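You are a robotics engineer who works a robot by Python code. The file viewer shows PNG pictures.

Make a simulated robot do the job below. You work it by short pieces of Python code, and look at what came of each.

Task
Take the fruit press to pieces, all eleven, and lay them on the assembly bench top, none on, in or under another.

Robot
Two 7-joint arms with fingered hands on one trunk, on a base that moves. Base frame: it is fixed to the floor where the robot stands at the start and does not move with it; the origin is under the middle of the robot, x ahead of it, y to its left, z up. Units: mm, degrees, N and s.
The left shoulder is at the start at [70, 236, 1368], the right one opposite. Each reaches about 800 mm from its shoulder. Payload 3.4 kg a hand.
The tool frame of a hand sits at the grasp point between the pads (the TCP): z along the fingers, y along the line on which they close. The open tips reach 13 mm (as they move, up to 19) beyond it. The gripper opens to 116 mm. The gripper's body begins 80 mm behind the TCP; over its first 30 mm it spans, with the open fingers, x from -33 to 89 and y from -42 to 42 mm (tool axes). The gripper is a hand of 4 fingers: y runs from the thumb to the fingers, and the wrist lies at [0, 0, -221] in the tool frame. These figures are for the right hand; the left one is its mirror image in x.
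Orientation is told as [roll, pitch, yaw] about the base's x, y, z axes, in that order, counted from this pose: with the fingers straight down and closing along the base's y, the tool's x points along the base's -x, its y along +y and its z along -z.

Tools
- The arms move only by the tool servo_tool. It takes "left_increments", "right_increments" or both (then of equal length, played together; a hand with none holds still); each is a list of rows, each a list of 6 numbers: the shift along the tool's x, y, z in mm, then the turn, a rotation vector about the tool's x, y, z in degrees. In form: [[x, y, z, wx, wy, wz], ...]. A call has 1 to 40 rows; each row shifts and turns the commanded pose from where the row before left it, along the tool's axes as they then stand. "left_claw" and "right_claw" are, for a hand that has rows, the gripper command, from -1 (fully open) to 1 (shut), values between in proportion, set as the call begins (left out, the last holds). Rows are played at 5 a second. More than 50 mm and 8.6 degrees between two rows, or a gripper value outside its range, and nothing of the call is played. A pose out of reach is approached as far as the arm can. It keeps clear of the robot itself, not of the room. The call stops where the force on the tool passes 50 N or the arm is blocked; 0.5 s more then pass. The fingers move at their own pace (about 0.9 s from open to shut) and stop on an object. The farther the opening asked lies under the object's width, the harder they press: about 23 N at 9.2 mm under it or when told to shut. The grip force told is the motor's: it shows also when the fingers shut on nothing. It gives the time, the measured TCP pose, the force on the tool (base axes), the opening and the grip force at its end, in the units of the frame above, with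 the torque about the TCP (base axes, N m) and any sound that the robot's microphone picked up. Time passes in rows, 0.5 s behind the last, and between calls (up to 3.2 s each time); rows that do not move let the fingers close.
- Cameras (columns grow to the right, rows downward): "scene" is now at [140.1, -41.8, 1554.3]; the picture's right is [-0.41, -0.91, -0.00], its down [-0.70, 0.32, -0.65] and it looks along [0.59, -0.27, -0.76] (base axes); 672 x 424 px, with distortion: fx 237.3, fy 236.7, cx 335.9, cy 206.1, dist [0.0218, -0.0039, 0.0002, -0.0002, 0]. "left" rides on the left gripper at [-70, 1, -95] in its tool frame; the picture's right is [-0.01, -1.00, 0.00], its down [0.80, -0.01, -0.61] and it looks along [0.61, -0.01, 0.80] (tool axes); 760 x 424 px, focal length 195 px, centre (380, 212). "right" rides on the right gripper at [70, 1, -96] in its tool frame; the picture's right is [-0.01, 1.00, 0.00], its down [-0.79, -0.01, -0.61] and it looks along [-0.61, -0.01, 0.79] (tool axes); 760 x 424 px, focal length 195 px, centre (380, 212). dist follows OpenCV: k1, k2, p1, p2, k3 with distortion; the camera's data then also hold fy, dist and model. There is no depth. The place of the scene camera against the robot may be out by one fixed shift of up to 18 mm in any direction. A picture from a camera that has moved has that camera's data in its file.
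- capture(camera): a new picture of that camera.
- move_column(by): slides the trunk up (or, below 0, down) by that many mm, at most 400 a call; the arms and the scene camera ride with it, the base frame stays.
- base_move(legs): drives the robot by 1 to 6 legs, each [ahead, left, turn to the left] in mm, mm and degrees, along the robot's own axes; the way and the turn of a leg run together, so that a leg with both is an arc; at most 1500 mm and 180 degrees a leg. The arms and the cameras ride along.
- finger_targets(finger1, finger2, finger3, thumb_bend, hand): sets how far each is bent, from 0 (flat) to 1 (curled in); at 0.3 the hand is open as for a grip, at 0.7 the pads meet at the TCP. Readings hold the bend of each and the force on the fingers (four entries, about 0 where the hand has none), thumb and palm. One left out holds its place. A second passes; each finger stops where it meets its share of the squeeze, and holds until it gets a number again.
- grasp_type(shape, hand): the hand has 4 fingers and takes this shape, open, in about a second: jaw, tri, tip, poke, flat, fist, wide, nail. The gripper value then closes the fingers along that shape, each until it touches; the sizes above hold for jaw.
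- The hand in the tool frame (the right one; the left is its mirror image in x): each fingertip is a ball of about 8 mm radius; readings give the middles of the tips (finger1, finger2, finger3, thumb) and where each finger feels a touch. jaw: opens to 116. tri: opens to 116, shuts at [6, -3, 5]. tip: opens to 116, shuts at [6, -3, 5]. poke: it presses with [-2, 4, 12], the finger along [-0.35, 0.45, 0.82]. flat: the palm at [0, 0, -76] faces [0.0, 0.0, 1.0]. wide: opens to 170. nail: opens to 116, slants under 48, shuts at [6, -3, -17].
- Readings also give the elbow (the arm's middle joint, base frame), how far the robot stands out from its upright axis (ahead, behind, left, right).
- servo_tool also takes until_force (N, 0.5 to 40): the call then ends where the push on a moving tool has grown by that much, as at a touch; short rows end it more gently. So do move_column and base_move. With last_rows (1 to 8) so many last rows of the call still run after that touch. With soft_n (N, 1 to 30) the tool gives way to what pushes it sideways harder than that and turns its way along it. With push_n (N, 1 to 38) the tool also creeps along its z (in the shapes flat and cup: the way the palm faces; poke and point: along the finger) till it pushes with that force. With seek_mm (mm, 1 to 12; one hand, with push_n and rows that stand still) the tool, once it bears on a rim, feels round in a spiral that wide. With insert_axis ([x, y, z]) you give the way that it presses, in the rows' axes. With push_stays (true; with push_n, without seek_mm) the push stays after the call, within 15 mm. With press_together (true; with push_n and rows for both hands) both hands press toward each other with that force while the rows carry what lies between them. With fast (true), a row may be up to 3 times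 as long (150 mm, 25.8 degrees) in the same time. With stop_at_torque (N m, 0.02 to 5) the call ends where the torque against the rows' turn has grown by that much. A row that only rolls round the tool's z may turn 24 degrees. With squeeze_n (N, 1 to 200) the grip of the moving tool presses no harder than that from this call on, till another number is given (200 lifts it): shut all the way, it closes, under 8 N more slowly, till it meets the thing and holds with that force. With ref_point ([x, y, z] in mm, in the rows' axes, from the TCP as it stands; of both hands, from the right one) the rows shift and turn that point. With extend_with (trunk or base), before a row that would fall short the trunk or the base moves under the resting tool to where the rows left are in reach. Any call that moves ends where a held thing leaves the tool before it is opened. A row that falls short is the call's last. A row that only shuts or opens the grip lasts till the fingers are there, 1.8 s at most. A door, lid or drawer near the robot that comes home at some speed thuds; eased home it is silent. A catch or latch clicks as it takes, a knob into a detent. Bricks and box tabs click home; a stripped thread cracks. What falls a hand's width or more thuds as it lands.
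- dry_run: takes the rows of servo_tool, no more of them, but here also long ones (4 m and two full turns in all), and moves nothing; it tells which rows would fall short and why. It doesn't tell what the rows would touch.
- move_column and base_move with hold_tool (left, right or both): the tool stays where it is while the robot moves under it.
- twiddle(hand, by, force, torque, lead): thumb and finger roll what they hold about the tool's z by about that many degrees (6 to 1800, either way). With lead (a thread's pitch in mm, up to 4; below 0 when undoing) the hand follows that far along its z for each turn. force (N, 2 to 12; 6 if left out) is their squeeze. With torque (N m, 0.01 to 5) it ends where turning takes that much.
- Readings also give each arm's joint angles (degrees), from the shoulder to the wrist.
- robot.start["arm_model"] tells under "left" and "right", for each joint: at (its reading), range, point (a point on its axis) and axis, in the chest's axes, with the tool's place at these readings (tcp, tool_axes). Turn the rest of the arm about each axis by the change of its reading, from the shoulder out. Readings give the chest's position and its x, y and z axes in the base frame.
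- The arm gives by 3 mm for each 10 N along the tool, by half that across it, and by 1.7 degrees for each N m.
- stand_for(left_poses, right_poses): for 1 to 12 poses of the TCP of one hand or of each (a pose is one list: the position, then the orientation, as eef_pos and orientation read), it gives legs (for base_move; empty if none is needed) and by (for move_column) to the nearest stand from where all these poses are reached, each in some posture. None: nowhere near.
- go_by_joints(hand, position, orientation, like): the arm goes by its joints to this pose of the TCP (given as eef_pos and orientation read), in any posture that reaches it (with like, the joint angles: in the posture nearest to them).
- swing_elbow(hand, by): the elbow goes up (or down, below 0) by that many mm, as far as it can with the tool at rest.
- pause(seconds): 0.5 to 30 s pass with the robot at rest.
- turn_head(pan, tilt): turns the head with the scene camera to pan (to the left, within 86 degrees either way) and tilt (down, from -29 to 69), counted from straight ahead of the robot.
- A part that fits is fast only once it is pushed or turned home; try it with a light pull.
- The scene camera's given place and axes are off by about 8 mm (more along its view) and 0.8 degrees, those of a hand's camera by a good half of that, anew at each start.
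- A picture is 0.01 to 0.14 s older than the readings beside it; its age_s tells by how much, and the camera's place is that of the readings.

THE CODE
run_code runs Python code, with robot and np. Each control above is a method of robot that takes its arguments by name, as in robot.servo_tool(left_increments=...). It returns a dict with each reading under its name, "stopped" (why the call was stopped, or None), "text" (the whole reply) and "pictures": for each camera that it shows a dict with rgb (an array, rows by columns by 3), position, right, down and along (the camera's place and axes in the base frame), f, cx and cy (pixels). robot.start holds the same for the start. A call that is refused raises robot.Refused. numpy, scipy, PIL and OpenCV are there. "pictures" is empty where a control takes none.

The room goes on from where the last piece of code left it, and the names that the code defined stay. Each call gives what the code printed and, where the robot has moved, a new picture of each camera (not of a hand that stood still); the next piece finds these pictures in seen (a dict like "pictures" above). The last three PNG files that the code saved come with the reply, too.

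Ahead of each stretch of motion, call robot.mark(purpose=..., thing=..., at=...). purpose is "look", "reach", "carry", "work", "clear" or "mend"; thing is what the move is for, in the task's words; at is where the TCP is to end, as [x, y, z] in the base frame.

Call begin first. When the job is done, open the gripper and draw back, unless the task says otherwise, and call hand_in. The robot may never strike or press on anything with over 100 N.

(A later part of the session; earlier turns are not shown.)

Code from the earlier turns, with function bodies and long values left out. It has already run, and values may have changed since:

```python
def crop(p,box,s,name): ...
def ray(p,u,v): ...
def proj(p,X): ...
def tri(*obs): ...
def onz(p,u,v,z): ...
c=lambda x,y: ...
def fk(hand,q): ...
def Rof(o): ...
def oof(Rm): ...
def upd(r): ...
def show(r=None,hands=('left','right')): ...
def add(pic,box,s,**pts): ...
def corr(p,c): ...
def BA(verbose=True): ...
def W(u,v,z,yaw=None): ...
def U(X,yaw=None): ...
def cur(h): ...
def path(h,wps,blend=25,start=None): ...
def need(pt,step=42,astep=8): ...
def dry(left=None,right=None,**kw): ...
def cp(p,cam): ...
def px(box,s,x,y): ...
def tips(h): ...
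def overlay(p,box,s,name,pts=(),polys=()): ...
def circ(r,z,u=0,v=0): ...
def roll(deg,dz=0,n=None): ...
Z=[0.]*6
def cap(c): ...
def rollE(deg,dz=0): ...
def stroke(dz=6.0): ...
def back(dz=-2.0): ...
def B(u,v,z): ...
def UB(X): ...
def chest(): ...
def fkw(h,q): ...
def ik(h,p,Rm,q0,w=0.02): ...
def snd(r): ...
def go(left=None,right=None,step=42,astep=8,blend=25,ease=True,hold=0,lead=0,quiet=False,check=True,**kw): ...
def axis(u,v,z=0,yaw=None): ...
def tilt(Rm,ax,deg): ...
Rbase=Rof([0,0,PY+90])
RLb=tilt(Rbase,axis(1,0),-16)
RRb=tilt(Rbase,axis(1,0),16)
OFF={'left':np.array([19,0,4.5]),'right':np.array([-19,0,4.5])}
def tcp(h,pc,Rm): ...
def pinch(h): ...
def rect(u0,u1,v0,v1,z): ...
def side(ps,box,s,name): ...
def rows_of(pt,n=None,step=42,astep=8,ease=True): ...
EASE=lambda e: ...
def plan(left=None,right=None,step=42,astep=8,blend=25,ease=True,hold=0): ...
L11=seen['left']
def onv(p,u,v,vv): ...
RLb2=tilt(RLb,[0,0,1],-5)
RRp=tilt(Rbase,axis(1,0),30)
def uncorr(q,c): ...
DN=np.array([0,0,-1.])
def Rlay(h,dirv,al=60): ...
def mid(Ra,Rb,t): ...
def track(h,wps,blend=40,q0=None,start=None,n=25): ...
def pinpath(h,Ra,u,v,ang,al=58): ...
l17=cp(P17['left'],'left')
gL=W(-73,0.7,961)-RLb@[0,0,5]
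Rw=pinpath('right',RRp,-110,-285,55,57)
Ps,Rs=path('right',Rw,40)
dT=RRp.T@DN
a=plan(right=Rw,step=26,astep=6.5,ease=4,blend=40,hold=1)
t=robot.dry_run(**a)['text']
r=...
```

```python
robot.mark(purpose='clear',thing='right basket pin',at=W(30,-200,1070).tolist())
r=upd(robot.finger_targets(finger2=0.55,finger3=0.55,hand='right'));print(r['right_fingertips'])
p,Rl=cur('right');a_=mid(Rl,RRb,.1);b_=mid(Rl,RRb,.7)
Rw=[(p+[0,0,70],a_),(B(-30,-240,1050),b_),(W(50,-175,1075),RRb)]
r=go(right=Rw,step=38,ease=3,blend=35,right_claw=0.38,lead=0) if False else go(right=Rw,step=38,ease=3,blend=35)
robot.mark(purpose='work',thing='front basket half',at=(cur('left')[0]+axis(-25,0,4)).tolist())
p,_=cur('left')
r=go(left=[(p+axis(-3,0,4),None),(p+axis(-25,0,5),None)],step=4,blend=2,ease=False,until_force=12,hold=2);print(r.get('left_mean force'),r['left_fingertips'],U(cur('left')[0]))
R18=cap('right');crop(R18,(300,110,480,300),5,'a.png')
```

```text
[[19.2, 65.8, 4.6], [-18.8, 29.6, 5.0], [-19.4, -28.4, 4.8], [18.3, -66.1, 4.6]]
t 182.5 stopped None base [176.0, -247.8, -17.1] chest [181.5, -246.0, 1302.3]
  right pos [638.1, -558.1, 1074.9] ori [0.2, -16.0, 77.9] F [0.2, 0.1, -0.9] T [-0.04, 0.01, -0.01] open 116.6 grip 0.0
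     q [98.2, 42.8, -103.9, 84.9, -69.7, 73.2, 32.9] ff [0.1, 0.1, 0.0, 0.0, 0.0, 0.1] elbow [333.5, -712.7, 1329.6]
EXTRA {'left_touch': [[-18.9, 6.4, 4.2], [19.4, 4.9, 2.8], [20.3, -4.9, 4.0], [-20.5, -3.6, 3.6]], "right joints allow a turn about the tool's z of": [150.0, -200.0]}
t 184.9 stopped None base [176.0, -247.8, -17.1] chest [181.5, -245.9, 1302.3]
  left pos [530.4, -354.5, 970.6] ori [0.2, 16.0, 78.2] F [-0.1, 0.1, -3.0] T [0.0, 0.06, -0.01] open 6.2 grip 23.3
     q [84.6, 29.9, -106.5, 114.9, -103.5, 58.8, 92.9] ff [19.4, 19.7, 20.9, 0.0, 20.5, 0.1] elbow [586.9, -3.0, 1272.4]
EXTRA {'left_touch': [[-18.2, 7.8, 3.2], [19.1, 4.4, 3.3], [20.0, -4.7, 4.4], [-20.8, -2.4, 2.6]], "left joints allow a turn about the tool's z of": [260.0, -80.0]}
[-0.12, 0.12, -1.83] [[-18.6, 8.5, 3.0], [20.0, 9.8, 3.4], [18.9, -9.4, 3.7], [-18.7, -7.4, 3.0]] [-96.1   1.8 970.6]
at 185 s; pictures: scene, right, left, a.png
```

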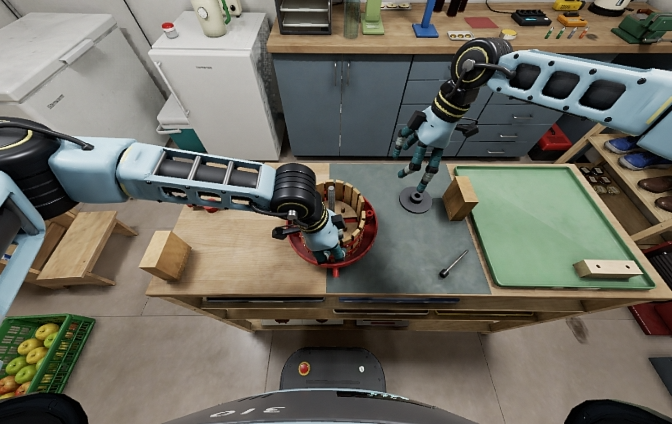

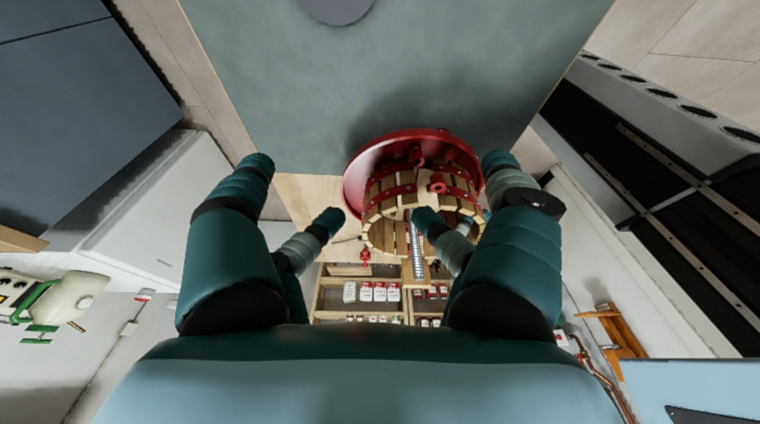

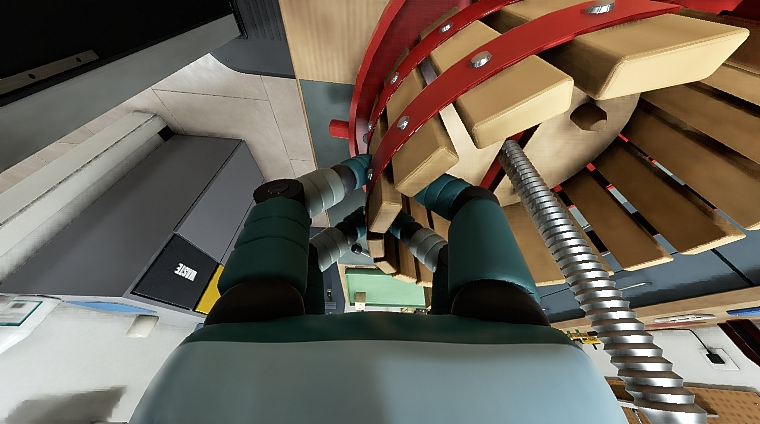

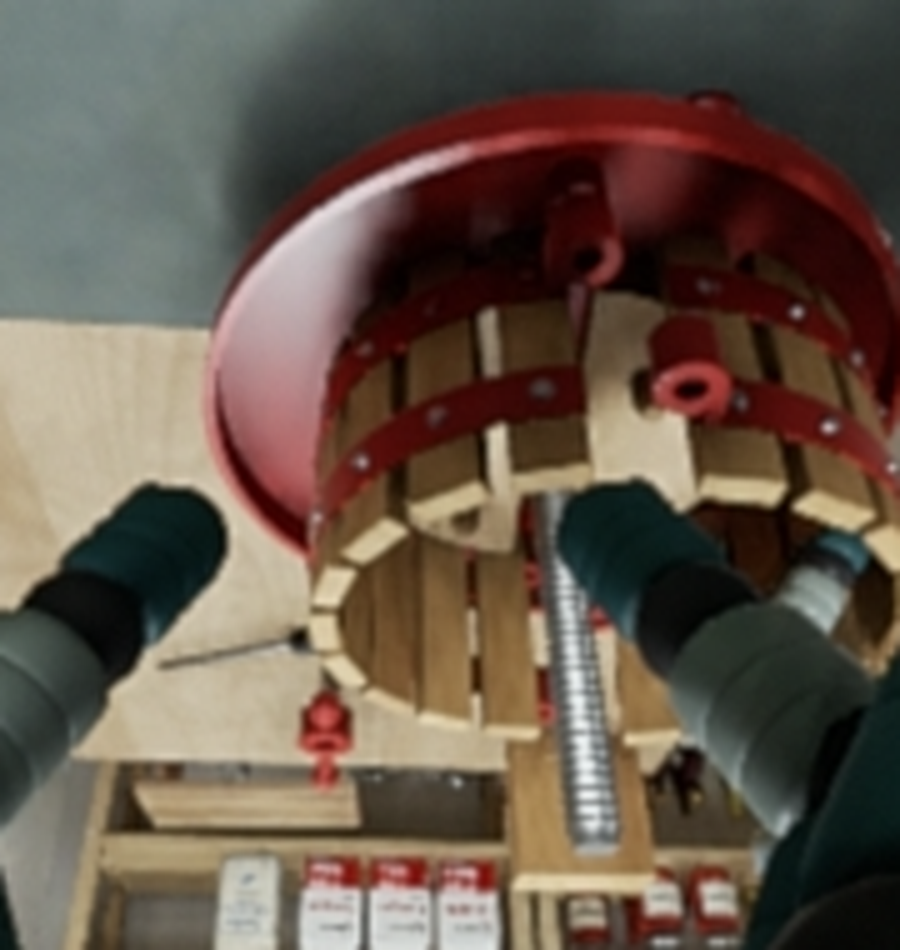

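```python
robot.mark(purpose='carry',thing='front basket half',at=B(-135,240,921).tolist())
p,_=cur('left')
r=go(left=[(p+axis(-3,0,26),None),(p+axis(-24,0,52),None)],step=10,blend=8,ease=2,hold=3);print(r.get('left_mean force'),r['left_fingertips'],U(cur('left')[0]))
R19=cap('right');crop(R19,(330,110,520,300),5,'a.png')
```

```text
t 187.8 stopped None base [176.0, -247.8, -17.1] chest [181.7, -245.0, 1311.0]
  left pos [505.2, -348.6, 1023.1] ori [0.2, 16.0, 78.2] F [0.7, 0.7, -2.2] T [0.0, 0.07, 0.01] open 6.3 grip 23.0
     q [88.4, 31.4, -102.8, 122.7, -100.9, 63.6, 98.1] ff [20.2, 19.9, 21.3, 0.0, 21.3, 0.0] elbow [584.0, 1.1, 1297.9]
EXTRA {'left_touch': [[-17.1, 7.7, 3.9], [18.6, 5.2, 2.6], [20.3, -5.2, 3.9], [-20.9, -3.0, 3.0]], "left joints allow a turn about the tool's z of": [270.0, -80.0]}
[-0.23, 0.36, -2.03] [[-18.6, 8.5, 3.0], [20.0, 9.8, 3.4], [18.9, -9.4, 3.7], [-18.7, -7.4, 3.0]] [-122.     2.4 1023.1]
at 188 s; pictures: scene, left, a.png
```

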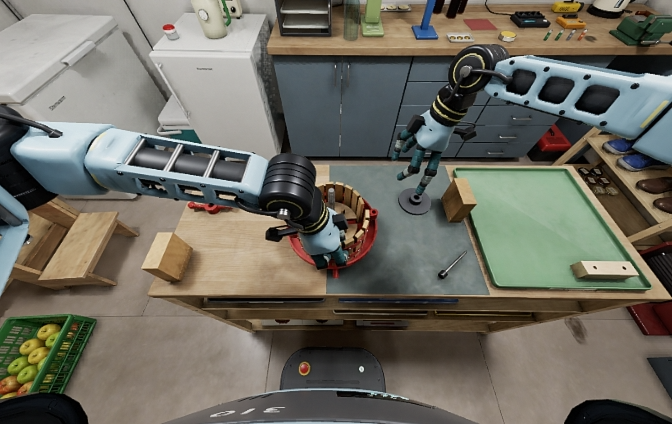

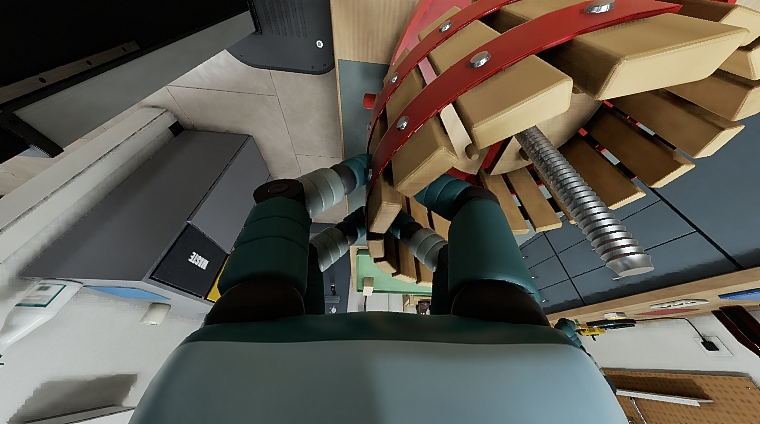

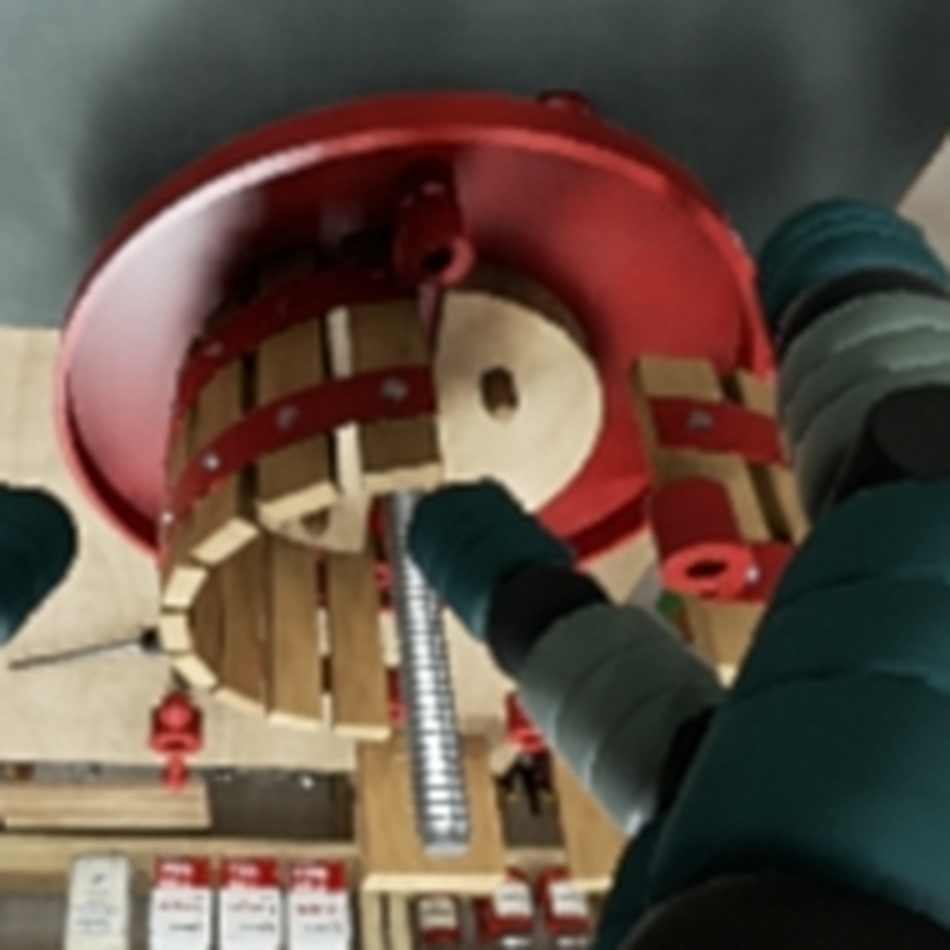

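```python
gR=W(72.5,0.7,962)-RRb@[0,0,5]
Lw=[(B(-130,130,1025),RLb),(B(-135,240,990),RLb2),(B(-135,240,934),RLb2)]
Rw=[(gR+axis(0,-40,100),RRb),(gR+axis(1,-2,62),RRb),(gR,RRb)]
r=go(left=Lw,right=Rw,step=22,ease=4,blend=25,right_claw=0.38,hold=1);print(UB(cur('left')[0]),U(cur('right')[0]),U(gR))
if not r['stopped']:
    p,_=cur('left')
    r=go(left=[(p-[0,0,24],None)],step=2.5,ease=False,until_force=3.5,check=False);print(UB(cur('left')[0]))
```

```text
t 192.6 stopped None base [176.0, -247.8, -17.1] chest [182.7, -241.7, 1312.6]
  left pos [566.6, -107.4, 934.7] ori [-0.1, 16.1, 72.9] F [-0.1, 0.1, -1.6] T [0.04, 0.09, -0.01] open 6.3 grip 23.3
     q [78.7, 79.7, -112.3, 126.2, -100.8, 52.6, 45.7] ff [20.0, 19.7, 21.2, 0.0, 21.2, 0.0] elbow [460.9, 194.5, 1288.4]
  right pos [694.2, -391.9, 967.5] ori [-0.1, -15.8, 78.1] F [0.3, -1.1, 0.5] T [0.0, -0.01, -0.03] open 35.5 grip 0.0
     q [83.7, 11.6, -105.9, 63.6, -76.0, 60.4, 42.5] ff [0.0, 0.1, 0.1, 0.1, 0.0, 0.0] elbow [427.5, -595.1, 1277.5]
EXTRA {'left_touch': [[-17.9, 6.6, 4.0], [19.5, 5.4, 2.8], [19.9, -4.9, 4.2], [-20.3, -3.7, 2.0]], "left joints allow a turn about the tool's z of": [210.0, -120.0], "right joints allow a turn about the tool's z of": [130.0, -210.0]}
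[-134.8  239.5  934.7] [ 71.9  -1.  967.5] [ 72.5  -0.7 966.8]
t 194.8 stopped stopped in row 8 (left hand): the force on the tool changed by as much as was asked; the commanded pose now lies on the row's line, as far along as the tool got base [176.0, -247.8, -17.1] chest [182.3, -241.6, 1312.6]
  left pos [566.6, -105.4, 921.8] ori [-0.3, 16.2, 72.9] F [-1.1, 0.4, -1.6] T [-0.04, 0.01, -0.02] open 6.8 grip 22.8
     q [76.9, 78.7, -112.9, 124.5, -102.0, 50.5, 45.4] ff [20.4, 20.1, 21.4, 0.1, 21.4, 0.0] elbow [465.2, 187.7, 1283.9]
EXTRA {'left_touch': [[-17.7, 6.8, 4.3], [18.4, 4.4, 3.1], [20.3, -5.3, 3.4], [-20.0, -2.9, 2.0]], "left joints allow a turn about the tool's z of": [210.0, -120.0], 'stopped in row 8 (left hand)': "the force on the tool changed by as much as was asked; the commanded pose now lies on the row's line, as far along as the tool got"}
[-135.4  241.4  921.8]
at 195 s; pictures: scene, right, left
```

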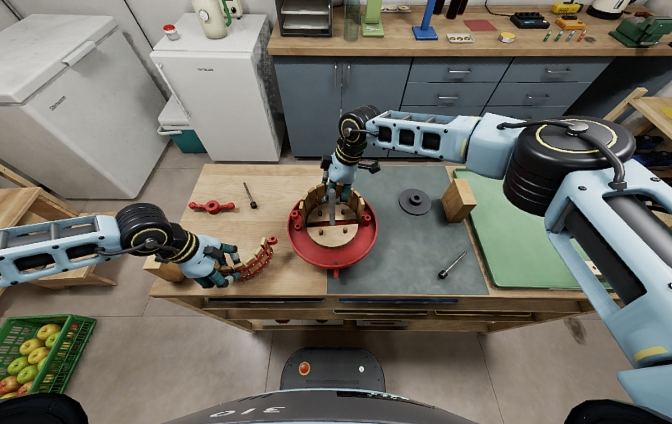

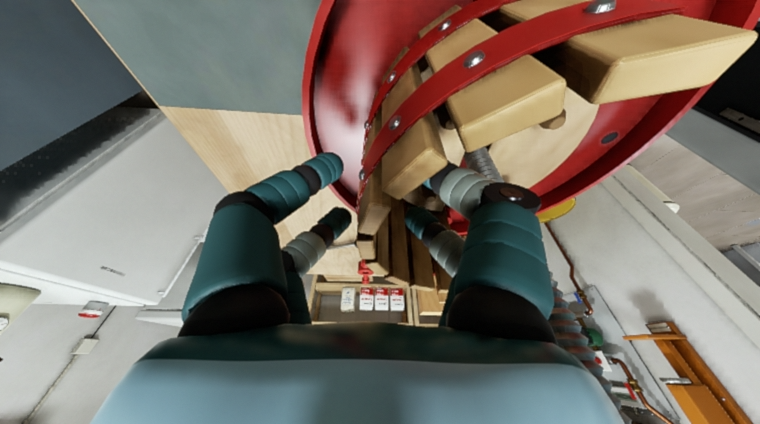

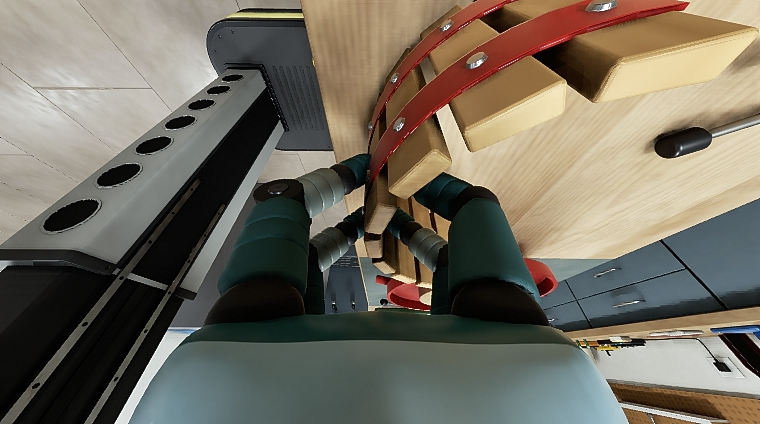

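```python
robot.mark(purpose='clear',thing='front basket half',at=(cur('left')[0]+[0,0,90]).tolist())
r=upd(robot.servo_tool(left_increments=[Z]*4,right_increments=[Z]*4,left_claw=0.38,right_claw=1));show(r);snd(r);print(r['right_fingertips'])
p0,Ra=cur('right')
RRh=tilt(RRb,[0,0,1],-95.4)
Rw=[(p0+axis(6,0,25),RRb),(p0+axis(36,0,55),RRb),(W(100,-110,1025),tilt(RRb,[0,0,1],-30)),(B(-40,-222,1010),RRh),(B(-45,-222,935),RRh)]
Ps,Rs=path('right',Rw,14)
half=np.array([W(r_*np.cos(t),r_*np.sin(t)+.7,904) for t in np.linspace(-np.pi/2,np.pi/2,19) for r_ in(70,82)]+[W(u,v,904) for u in(-9,0) for v in(-103,-85,85,103)])
hl=(half-p0)@Ra
for i in range(0,len(Ps),len(Ps)//16):
    X=hl@Rs[i].T+Ps[i];Uu=np.array([UB(x) for x in X]);rr=np.linalg.norm(Uu[:,:2],axis=1)
    print(UB(Ps[i]),'zmin',round(X[:,2].min()),'rmin',round(rr.min()),'u',Uu[:,0].min().round(),Uu[:,0].max().round(),'v',Uu[:,1].min().round(),Uu[:,1].max().round())
print(robot.dry_run(**plan(right=Rw,step=22,astep=6,ease=3,blend=14))['text'][:300])
```

```text
t 196.9 stopped None base [176.0, -247.8, -17.1] chest [182.9, -241.7, 1312.6]
  left pos [567.0, -105.4, 921.4] ori [-0.2, 16.2, 72.9] F [1.2, 0.5, 0.1] T [0.0, -0.02, 0.0] open 36.7 grip 0.1
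     q [76.9, 78.7, -112.9, 124.4, -102.0, 50.5, 45.3] ff [0.0, 0.1, 0.0, 0.0, 0.0, 0.1] elbow [465.2, 187.7, 1283.9]
  right pos [694.4, -392.0, 967.0] ori [-0.1, -15.8, 78.1] F [0.4, 0.3, -0.5] T [0.0, 0.01, 0.0] open 8.9 grip 16.4
     q [83.6, 11.5, -105.9, 63.6, -76.0, 60.4, 42.5] ff [12.8, 13.6, 13.2, 0.0, 12.5, 0.0] elbow [427.5, -595.1, 1277.5]
EXTRA {'right_touch': [[20.1, 2.8, 2.9], [-19.3, 1.6, 4.3], [-20.5, -6.9, 3.6], [17.5, -6.7, 4.3]], "left joints allow a turn about the tool's z of": [210.0, -120.0], "right joints allow a turn about the tool's z of": [130.0, -210.0]}
[[19.2, 8.5, 4.2], [-18.6, 7.4, 4.0], [-18.9, -12.2, 4.1], [19.6, -12.0, 4.0]]
[ 71.9   5.7 967. ] zmin 904 rmin 69 u -19.0 82.0 v -103.0 103.0
[  87.1    7.2 1001.3] zmin 938 rmin 71 u -4.0 97.0 v -102.0 104.0
[ 107.5    2.1 1021.8] zmin 959 rmin 76 u 20.0 117.0 v -105.0 102.0
[ 108.4  -25.3 1022.9] zmin 960 rmin 66 u 20.0 118.0 v -122.0 84.0
[ 109.   -53.2 1023.7] zmin 960 rmin 62 u 9.0 121.0 v -138.0 65.0
[ 109.5  -81.  1024.5] zmin 961 rmin 66 u -1.0 124.0 v -153.0 44.0
[ 104.4 -104.5 1024.4] zmin 961 rmin 72 u -14.0 123.0 v -162.0 25.0
[  87.  -118.7 1022.7] zmin 959 rmin 69 u -38.0 110.0 v -162.0 13.0
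[  69.6 -132.9 1021. ] zmin 958 rmin 69 u -59.0 99.0 v -165.0 -1.0
[  52.1 -147.1 1019.2] zmin 956 rmin 72 u -78.0 89.0 v -173.0 -18.0
[  34.7 -161.2 1017.5] zmin 954 rmin 79 u -95.0 84.0 v -181.0 -37.0
[  17.3 -175.4 1015.7] zmin 952 rmin 89 u -109.0 81.0 v -191.0 -58.0
[  -0.1 -189.6 1014. ] zmin 951 rmin 104 u -121.0 78.0 v -202.0 -81.0
[ -17.5 -203.7 1012.2] zmin 949 rmin 121 u -132.0 73.0 v -214.0 -106.0
[ -34.9 -217.8 1010.3] zmin 947 rmin 142 u -140.0 67.0 v -228.0 -133.0
[ -41.8 -222.   983. ] zmin 920 rmin 148 u -144.0 62.0 v -232.0 -141.0
[ -44.3 -222.   945. ] zmin 882 rmin 147 u -146.0 60.0 v -232.0 -141.0
every row is in reach
right fingertips at the last pose, as now bent (base frame): [[501.0, -562.0, 926.0], [536.0, -574.0, 936.0], [530.0, -592.0, 936.0], [495.0, -582.0, 926.0]]
at 197 s; pictures: scene, right, left
```

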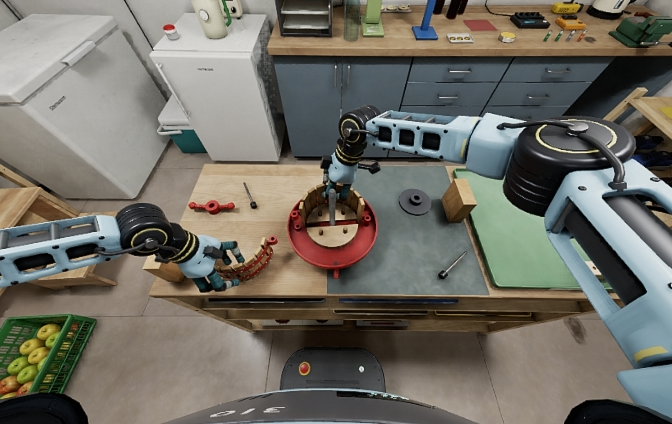

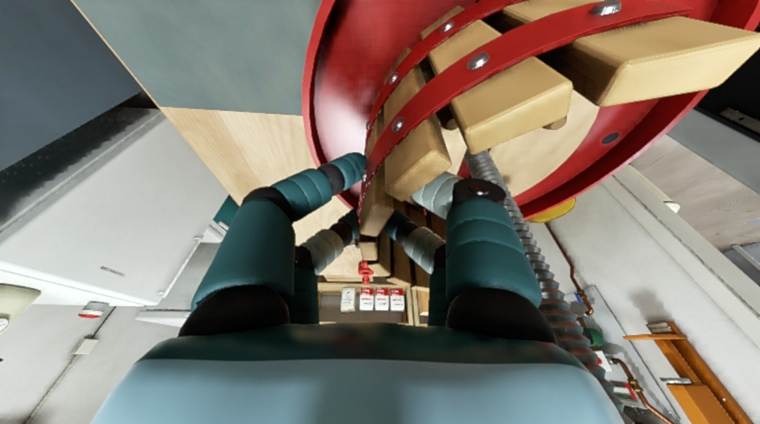

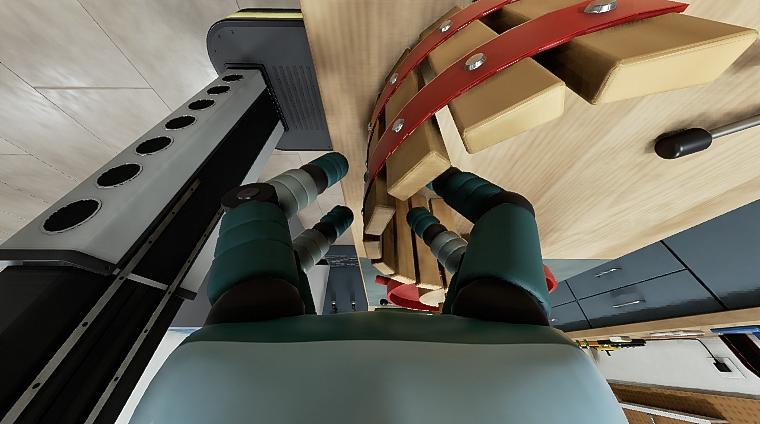

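```python
robot.mark(purpose='carry',thing='back basket half',at=B(-45,-222,921).tolist())
pl,_=cur('left')
r=go(left=[(pl+[0,0,80],None)],right=Rw[:2],step=11,ease=2,blend=8,hold=2);print(r['right_mean force'],r['right_fingertips'])
```

```text
t 199.4 stopped None base [176.0, -247.8, -17.1] chest [182.9, -241.6, 1312.6]
  left pos [566.5, -105.9, 1001.4] ori [-0.3, 16.2, 72.9] F [0.2, 0.0, -0.1] T [0.04, 0.0, -0.03] open 36.7 grip 0.0
     q [83.5, 85.9, -104.6, 132.9, -93.6, 63.0, 44.9] ff [0.1, 0.0, 0.0, 0.1, 0.1, 0.1] elbow [437.4, 207.9, 1296.3]
  right pos [730.1, -399.4, 1022.1] ori [-0.2, -15.8, 78.2] F [0.4, 1.1, -2.6] T [-0.02, -0.06, 0.01] open 8.9 grip 22.6
     q [87.2, 6.5, -101.7, 51.7, -71.9, 68.8, 36.1] ff [20.5, 20.6, 18.7, 0.1, 20.4, 0.0] elbow [434.8, -571.6, 1294.3]
EXTRA {'right_touch': [[20.8, 2.5, 3.1], [-20.2, 3.8, 3.4], [-19.8, -6.2, 4.0], [18.4, -7.8, 4.6]], "left joints allow a turn about the tool's z of": [210.0, -120.0], "right joints allow a turn about the tool's z of": [140.0, -200.0]}
[0.58, -0.14, -2.47] [[19.2, 8.5, 4.2], [-18.6, 7.4, 4.0], [-19.5, -10.7, 3.8], [18.9, -11.1, 3.0]]
at 199 s; pictures: scene, right, left
```

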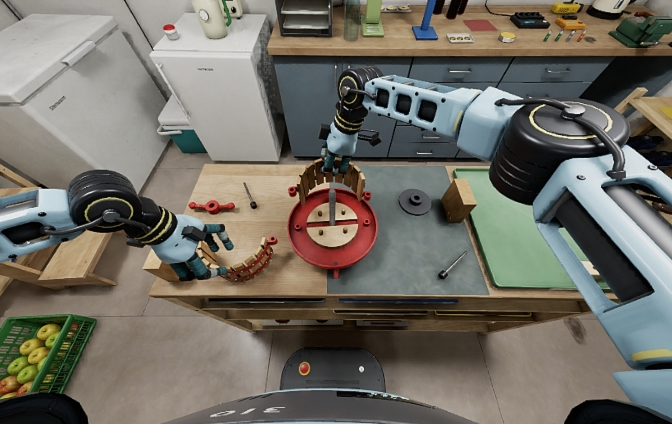

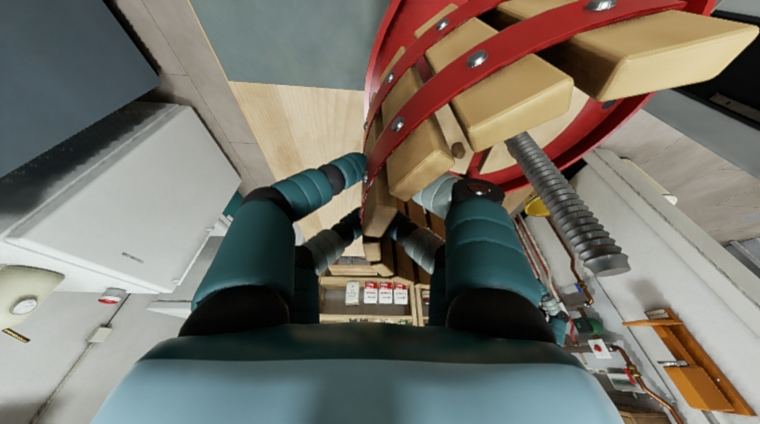

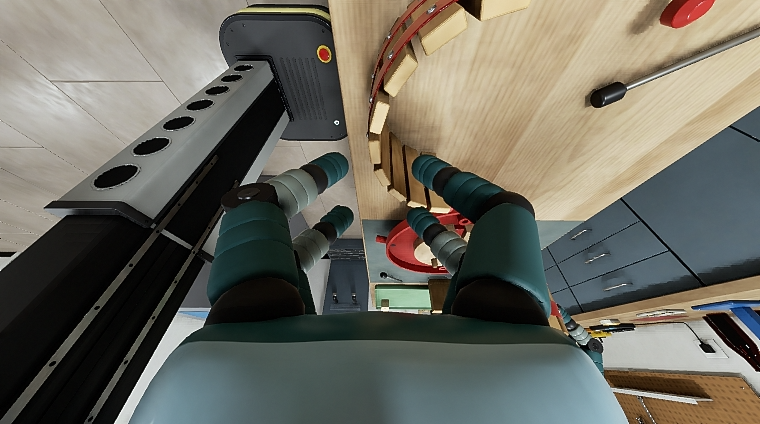

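```python
Lw=[(W(-90,90,1010),mid(RLb2,Rbase,.6)),(W(-78,1,985),Rbase)]
r=go(left=Lw,right=Rw[2:],step=22,astep=6,ease=4,blend=16,hold=1);print(U(cur('left')[0]),UB(cur('right')[0]))
if not r['stopped']:
    p,_=cur('right')
    r=go(right=[(p-[0,0,24],None)],step=2.5,ease=False,until_force=3.5,check=False);print(UB(cur('right')[0]))
```

```text
t 205.6 stopped None base [176.0, -247.8, -17.1] chest [180.8, -246.2, 1314.9]
  left pos [549.3, -359.7, 982.5] ori [0.1, -0.1, 77.9] F [0.6, 1.4, 0.0] T [0.0, -0.01, -0.01] open 36.7 grip 0.1
     q [83.6, 17.0, -102.8, 101.2, -99.1, 76.9, 91.0] ff [0.0, 0.0, 0.0, 0.0, 0.1, 0.0] elbow [585.4, -66.3, 1282.0]
  right pos [514.0, -574.6, 934.4] ori [0.3, -15.7, -17.6] F [0.4, -0.2, -2.4] T [-0.03, 0.03, 0.01] open 8.8 grip 22.9
     q [83.9, 59.5, -116.4, 121.9, -127.6, 60.2, 165.8] ff [21.7, 20.7, 20.8, 0.1, 22.8, 0.0] elbow [262.0, -746.9, 1286.6]
EXTRA {'right_touch': [[20.0, 3.3, 2.9], [-19.1, 3.1, 3.9], [-19.9, -6.2, 4.7], [16.2, -6.2, 3.4]], "left joints allow a turn about the tool's z of": [260.0, -80.0], "right joints allow a turn about the tool's z of": [10.0, -350.0]}
[-76.5   0.6 982.5] [ -46.1 -222.2  934.4]
t 207.8 stopped stopped in row 8 (right hand): the force on the tool changed by as much as was asked; the commanded pose now lies on the row's line, as far along as the tool got base [176.0, -247.8, -17.1] chest [180.3, -246.4, 1314.8]
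  right pos [514.6, -575.3, 921.1] ori [0.4, -15.9, -17.6] F [-0.5, -0.3, -1.4] T [-0.02, -0.08, -0.05] open 8.8 grip 23.2
     q [81.7, 58.7, -116.6, 120.3, -129.8, 58.7, 166.7] ff [22.1, 21.2, 23.8, 0.1, 22.5, 0.0] elbow [262.4, -748.6, 1278.9]
EXTRA {'right_touch': [[19.8, 3.5, 3.5], [-19.5, 3.1, 4.0], [-20.1, -6.4, 3.8], [16.9, -7.2, 3.5]], "right joints allow a turn about the tool's z of": [10.0, -350.0], 'stopped in row 8 (right hand)': "the force on the tool changed by as much as was asked; the commanded pose now lies on the row's line, as far along as the tool got"}
[ -45.3 -222.7  921.1]
at 208 s; pictures: scene, right, left
```

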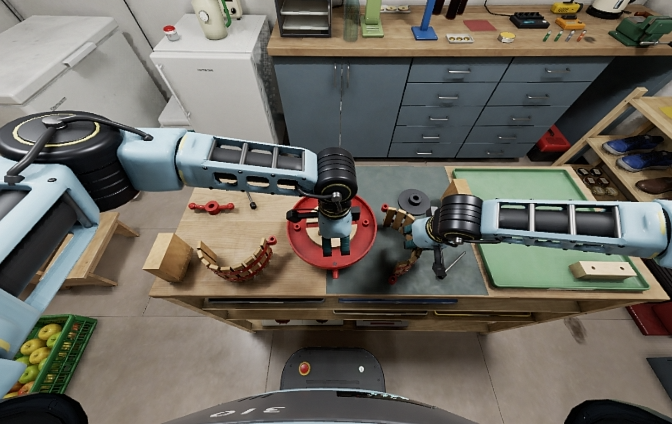

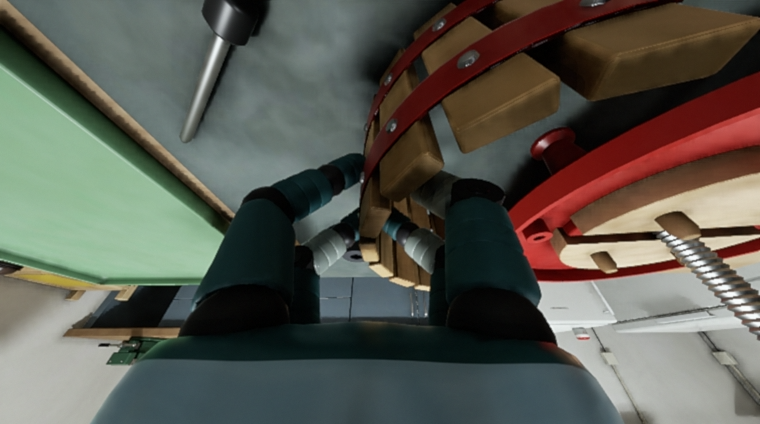

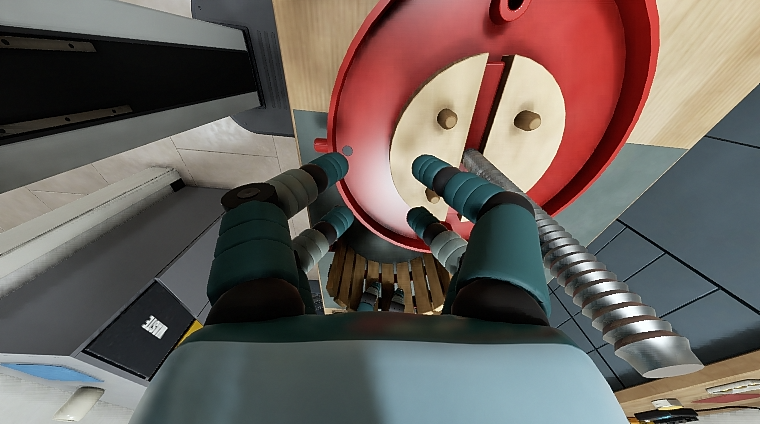

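```python
P20=dict(seen);l20=cp(P20['left'],'left');r20=cp(P20['right'],'right')
crop(P20['left'],(375,0,595,240),5,'a.png')
crop(P20['right'],(495,120,760,300),5,'b.png')
def seg(s,z,R=67,g=9.5):
    t0=np.arcsin(g/R);t=np.linspace(t0,np.pi-t0,40);X=[W(s*R*np.sin(a),R*np.cos(a)+.7,z) for a in t];return np.array(X+X[:1])
overlay(l20,(315,0,670,260),4,'c.png',[],[seg(1,921.7),seg(-1,921.7),circ(117,921),circ(122,921),seg(1,904),circ(8,1065.5,0,.7)])
```

```text
at 208 s; pictures: a.png, b.png, c.png
```

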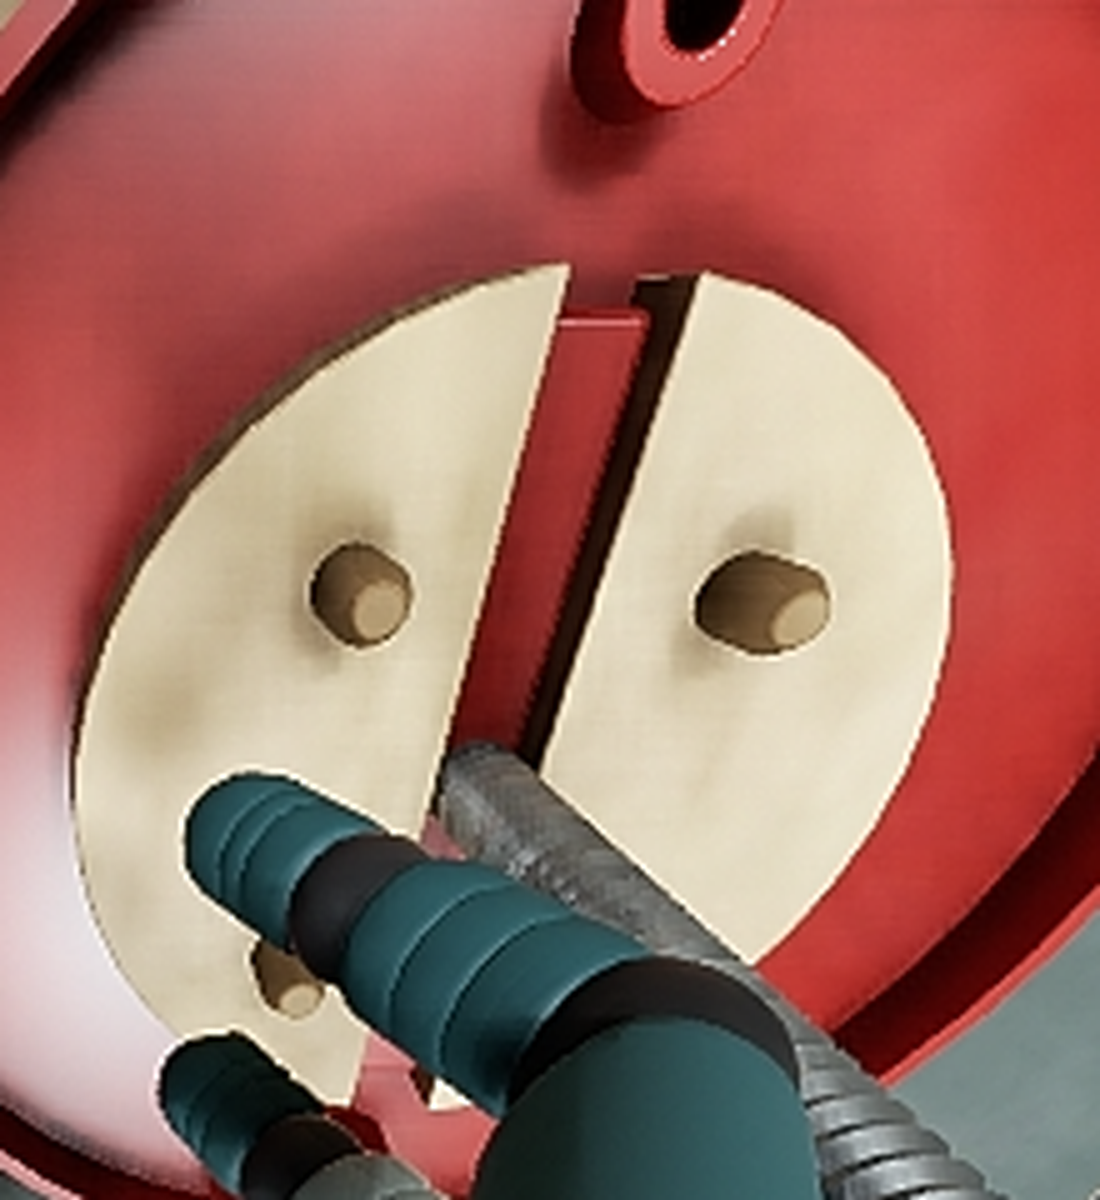

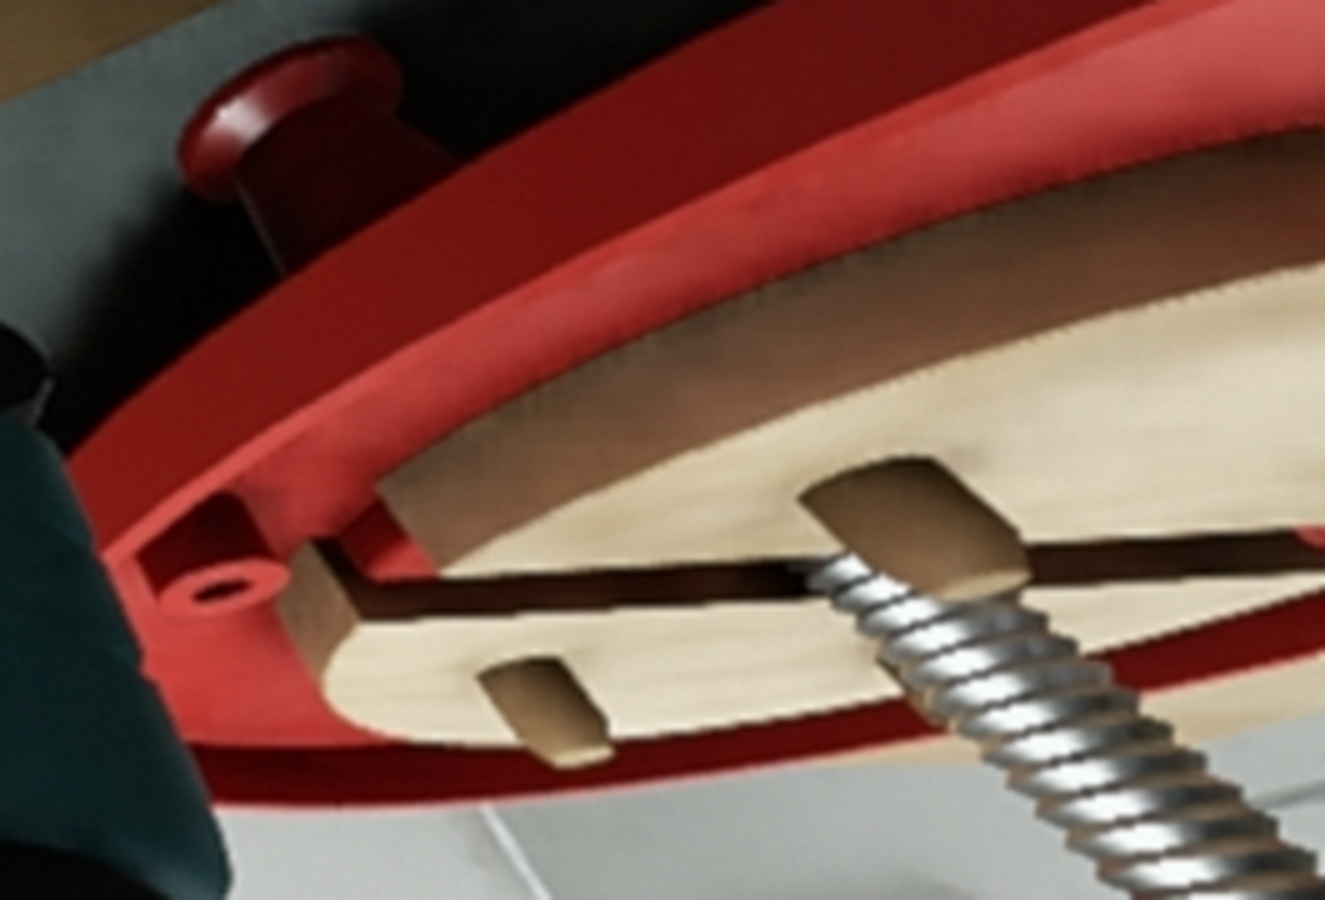

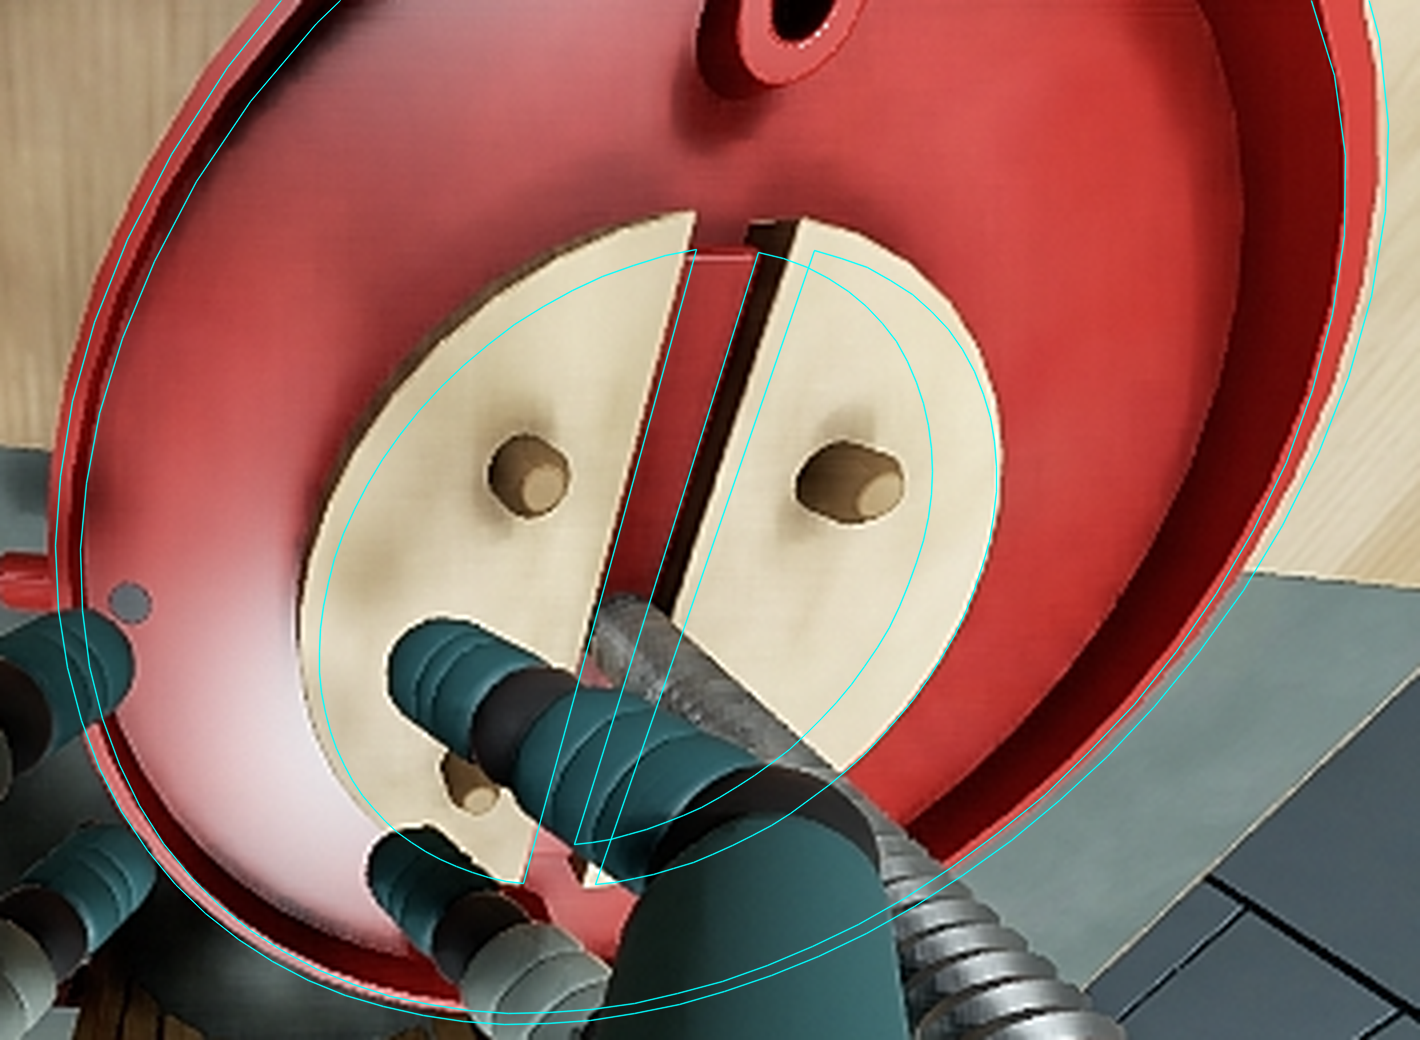

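```python
A=lambda x,y:(l20,*px((375,0),5,x,y));Bq=lambda x,y:(r20,*px((495,120),5,x,y));Cq=lambda x,y:(l17,*px((330,0),4,x,y));D=lambda x,y:(cp(L11,'left'),*px((310,30),8,x,y))
for n,o in dict(cornerFR=(A(350,1107),Bq(443,574)),cornerBR=(A(430,1109),Bq(357,622),Cq(461,649)),pegFR=(A(297,999),Bq(985,585)),pegFL=(A(378,610),Cq(418,321),D(396,502)),pegBL=(A(800,620),Cq(692,320),D(768,506))).items():
    X,e=tri(*o);print(n,U(X),e)
for z in(918,921.7):
  print(z,[U(onz(*A(x,y),z))[:2] for x,y in((570,264),(450,740),(350,1107),(703,272),(540,775),(430,1109))])
  print('  arc',[np.linalg.norm(U(onz(*A(x,y),z))[:2]-[0,.7]).round(1) for x,y in((400,320),(200,490),(78,780),(130,980),(850,330),(952,560),(900,790))])
def atuv(o,uv):
    p,d=ray(*o);t=np.linalg.lstsq(d[:2,None],(W(*uv,0)-p)[:2],rcond=None)[0][0];return U(p+t*d)
print('FR corner top/bottom',atuv(Bq(443,574),(-10,-66)),atuv(Bq(376,488),(-10,-66)),'rib top',atuv(Bq(372,578),(8,-60)),atuv(Bq(335,540),(8,-60)))
print('spindle top',U(onz(l20,672,370,1065.5)))
```

```text
cornerFR [ -8.5 -68.4 920.6] [1.3 1.3]
cornerBR [  9.3 -69.3 919.6] [1.2 1.  0.3]
pegFR [-29.5 -30.9 936.4] [1.7 1.7]
pegFL [-31.9  33.9 939.7] [0.9 0.2 1. ]
pegBL [ 28.1  33.1 936.4] [0.7 0.8 0.9]
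918 [array([-9.6, 71.9]), array([-8.5, 10.2]), array([ -8.6, -69.4]), array([ 7.9, 71.3]), array([8.5, 4.4]), array([  8.8, -69.7])]
  arc [np.float64(71.9), np.float64(70.9), np.float64(70.5), np.float64(70.0), np.float64(71.4), np.float64(70.3), np.float64(71.3)]
921.7 [array([-11.2,  71.7]), array([-10.1,  11.5]), array([-10.2, -66.4]), array([ 5.9, 71.1]), array([6.5, 5.8]), array([  6.8, -66.7])]
  arc [np.float64(72.3), np.float64(71.6), np.float64(70.7), np.float64(69.2), np.float64(70.3), np.float64(68.0), np.float64(68.0)]
FR corner top/bottom [ -7.4 -68.7 921.3] [ -7.1 -69.1 905.2] rib top [ 10.4 -62.8 912.1] [ 11.3 -63.8 903.9]
spindle top [  -5.3    4.  1065.5]
at 208 s; pictures: none, as the robot has not moved
```

```python
robot.mark(purpose='clear',thing='back basket half',at=W(40,-170,1060).tolist())
p,_=cur('right')
r=go(right=[(p+[0,0,85],None),(W(30,-175,1060),Rbase)],lead=2,step=32,ease=2,blend=25,right_claw=0.38)
robot.mark(purpose='reach',thing='front pressing board',at=W(-60,1.2,927).tolist())
r=upd(robot.finger_targets(finger1=0.47,finger2=0.47,finger3=0.34,thumb_bend=0.34,hand='left'));print(r['left_fingertips'],r['left_wrist_force'])
r=go(left=[(W(-72,1.2,960),Rbase),(W(-60,1.2,942),Rbase)],step=7,blend=6,ease=False,until_force=6,hold=2);print(U(cur('left')[0]),[U(t) for t in tips('left')],r.get('left_mean force'))
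crop(cap('right'),(330,100,480,290),6,'a.png')
```

```text
t 212.9 stopped None base [176.0, -247.8, -17.1] chest [181.5, -245.0, 1313.0]
  right pos [616.8, -551.5, 1061.3] ori [0.2, 0.2, 78.4] F [1.1, -0.9, 0.3] T [-0.02, 0.01, 0.01] open 37.8 grip 0.0
     q [98.2, 38.0, -105.9, 91.7, -84.0, 79.1, 46.8] ff [0.1, 0.0, 0.0, 0.0, 0.0, 0.0] elbow [353.8, -699.7, 1337.5]
EXTRA {"right joints allow a turn about the tool's z of": [120.0, -210.0]}
[[-19.1, 41.8, 3.8], [19.1, 41.7, 3.6], [19.3, -58.3, 5.7], [-17.4, -59.9, 4.0]] [0.4, 0.3, -0.4]
t 216.6 stopped None base [176.0, -247.8, -17.1] chest [181.6, -245.0, 1313.0]
  left pos [565.2, -363.1, 941.0] ori [0.2, -0.2, 77.8] F [-1.3, 0.2, -0.2] T [-0.01, -0.01, 0.02] open 86.3 grip 0.0
     q [79.9, 15.5, -105.3, 94.7, -101.7, 73.2, 87.3] ff [0.0, 0.0, 0.0, 0.0, 0.1, 0.0] elbow [578.9, -73.9, 1258.6]
EXTRA {"left joints allow a turn about the tool's z of": [260.0, -90.0]}
[-60.3   0.6 941. ] [array([-102. ,   19.9,  937.4]), array([-102.1,  -18.3,  937.5]), array([ -0.6, -18.3, 935.6]), array([ -0.3,  17.7, 936.9])] [-0.17, -0.39, -0.32]
at 217 s; pictures: scene, right, left, a.png
```

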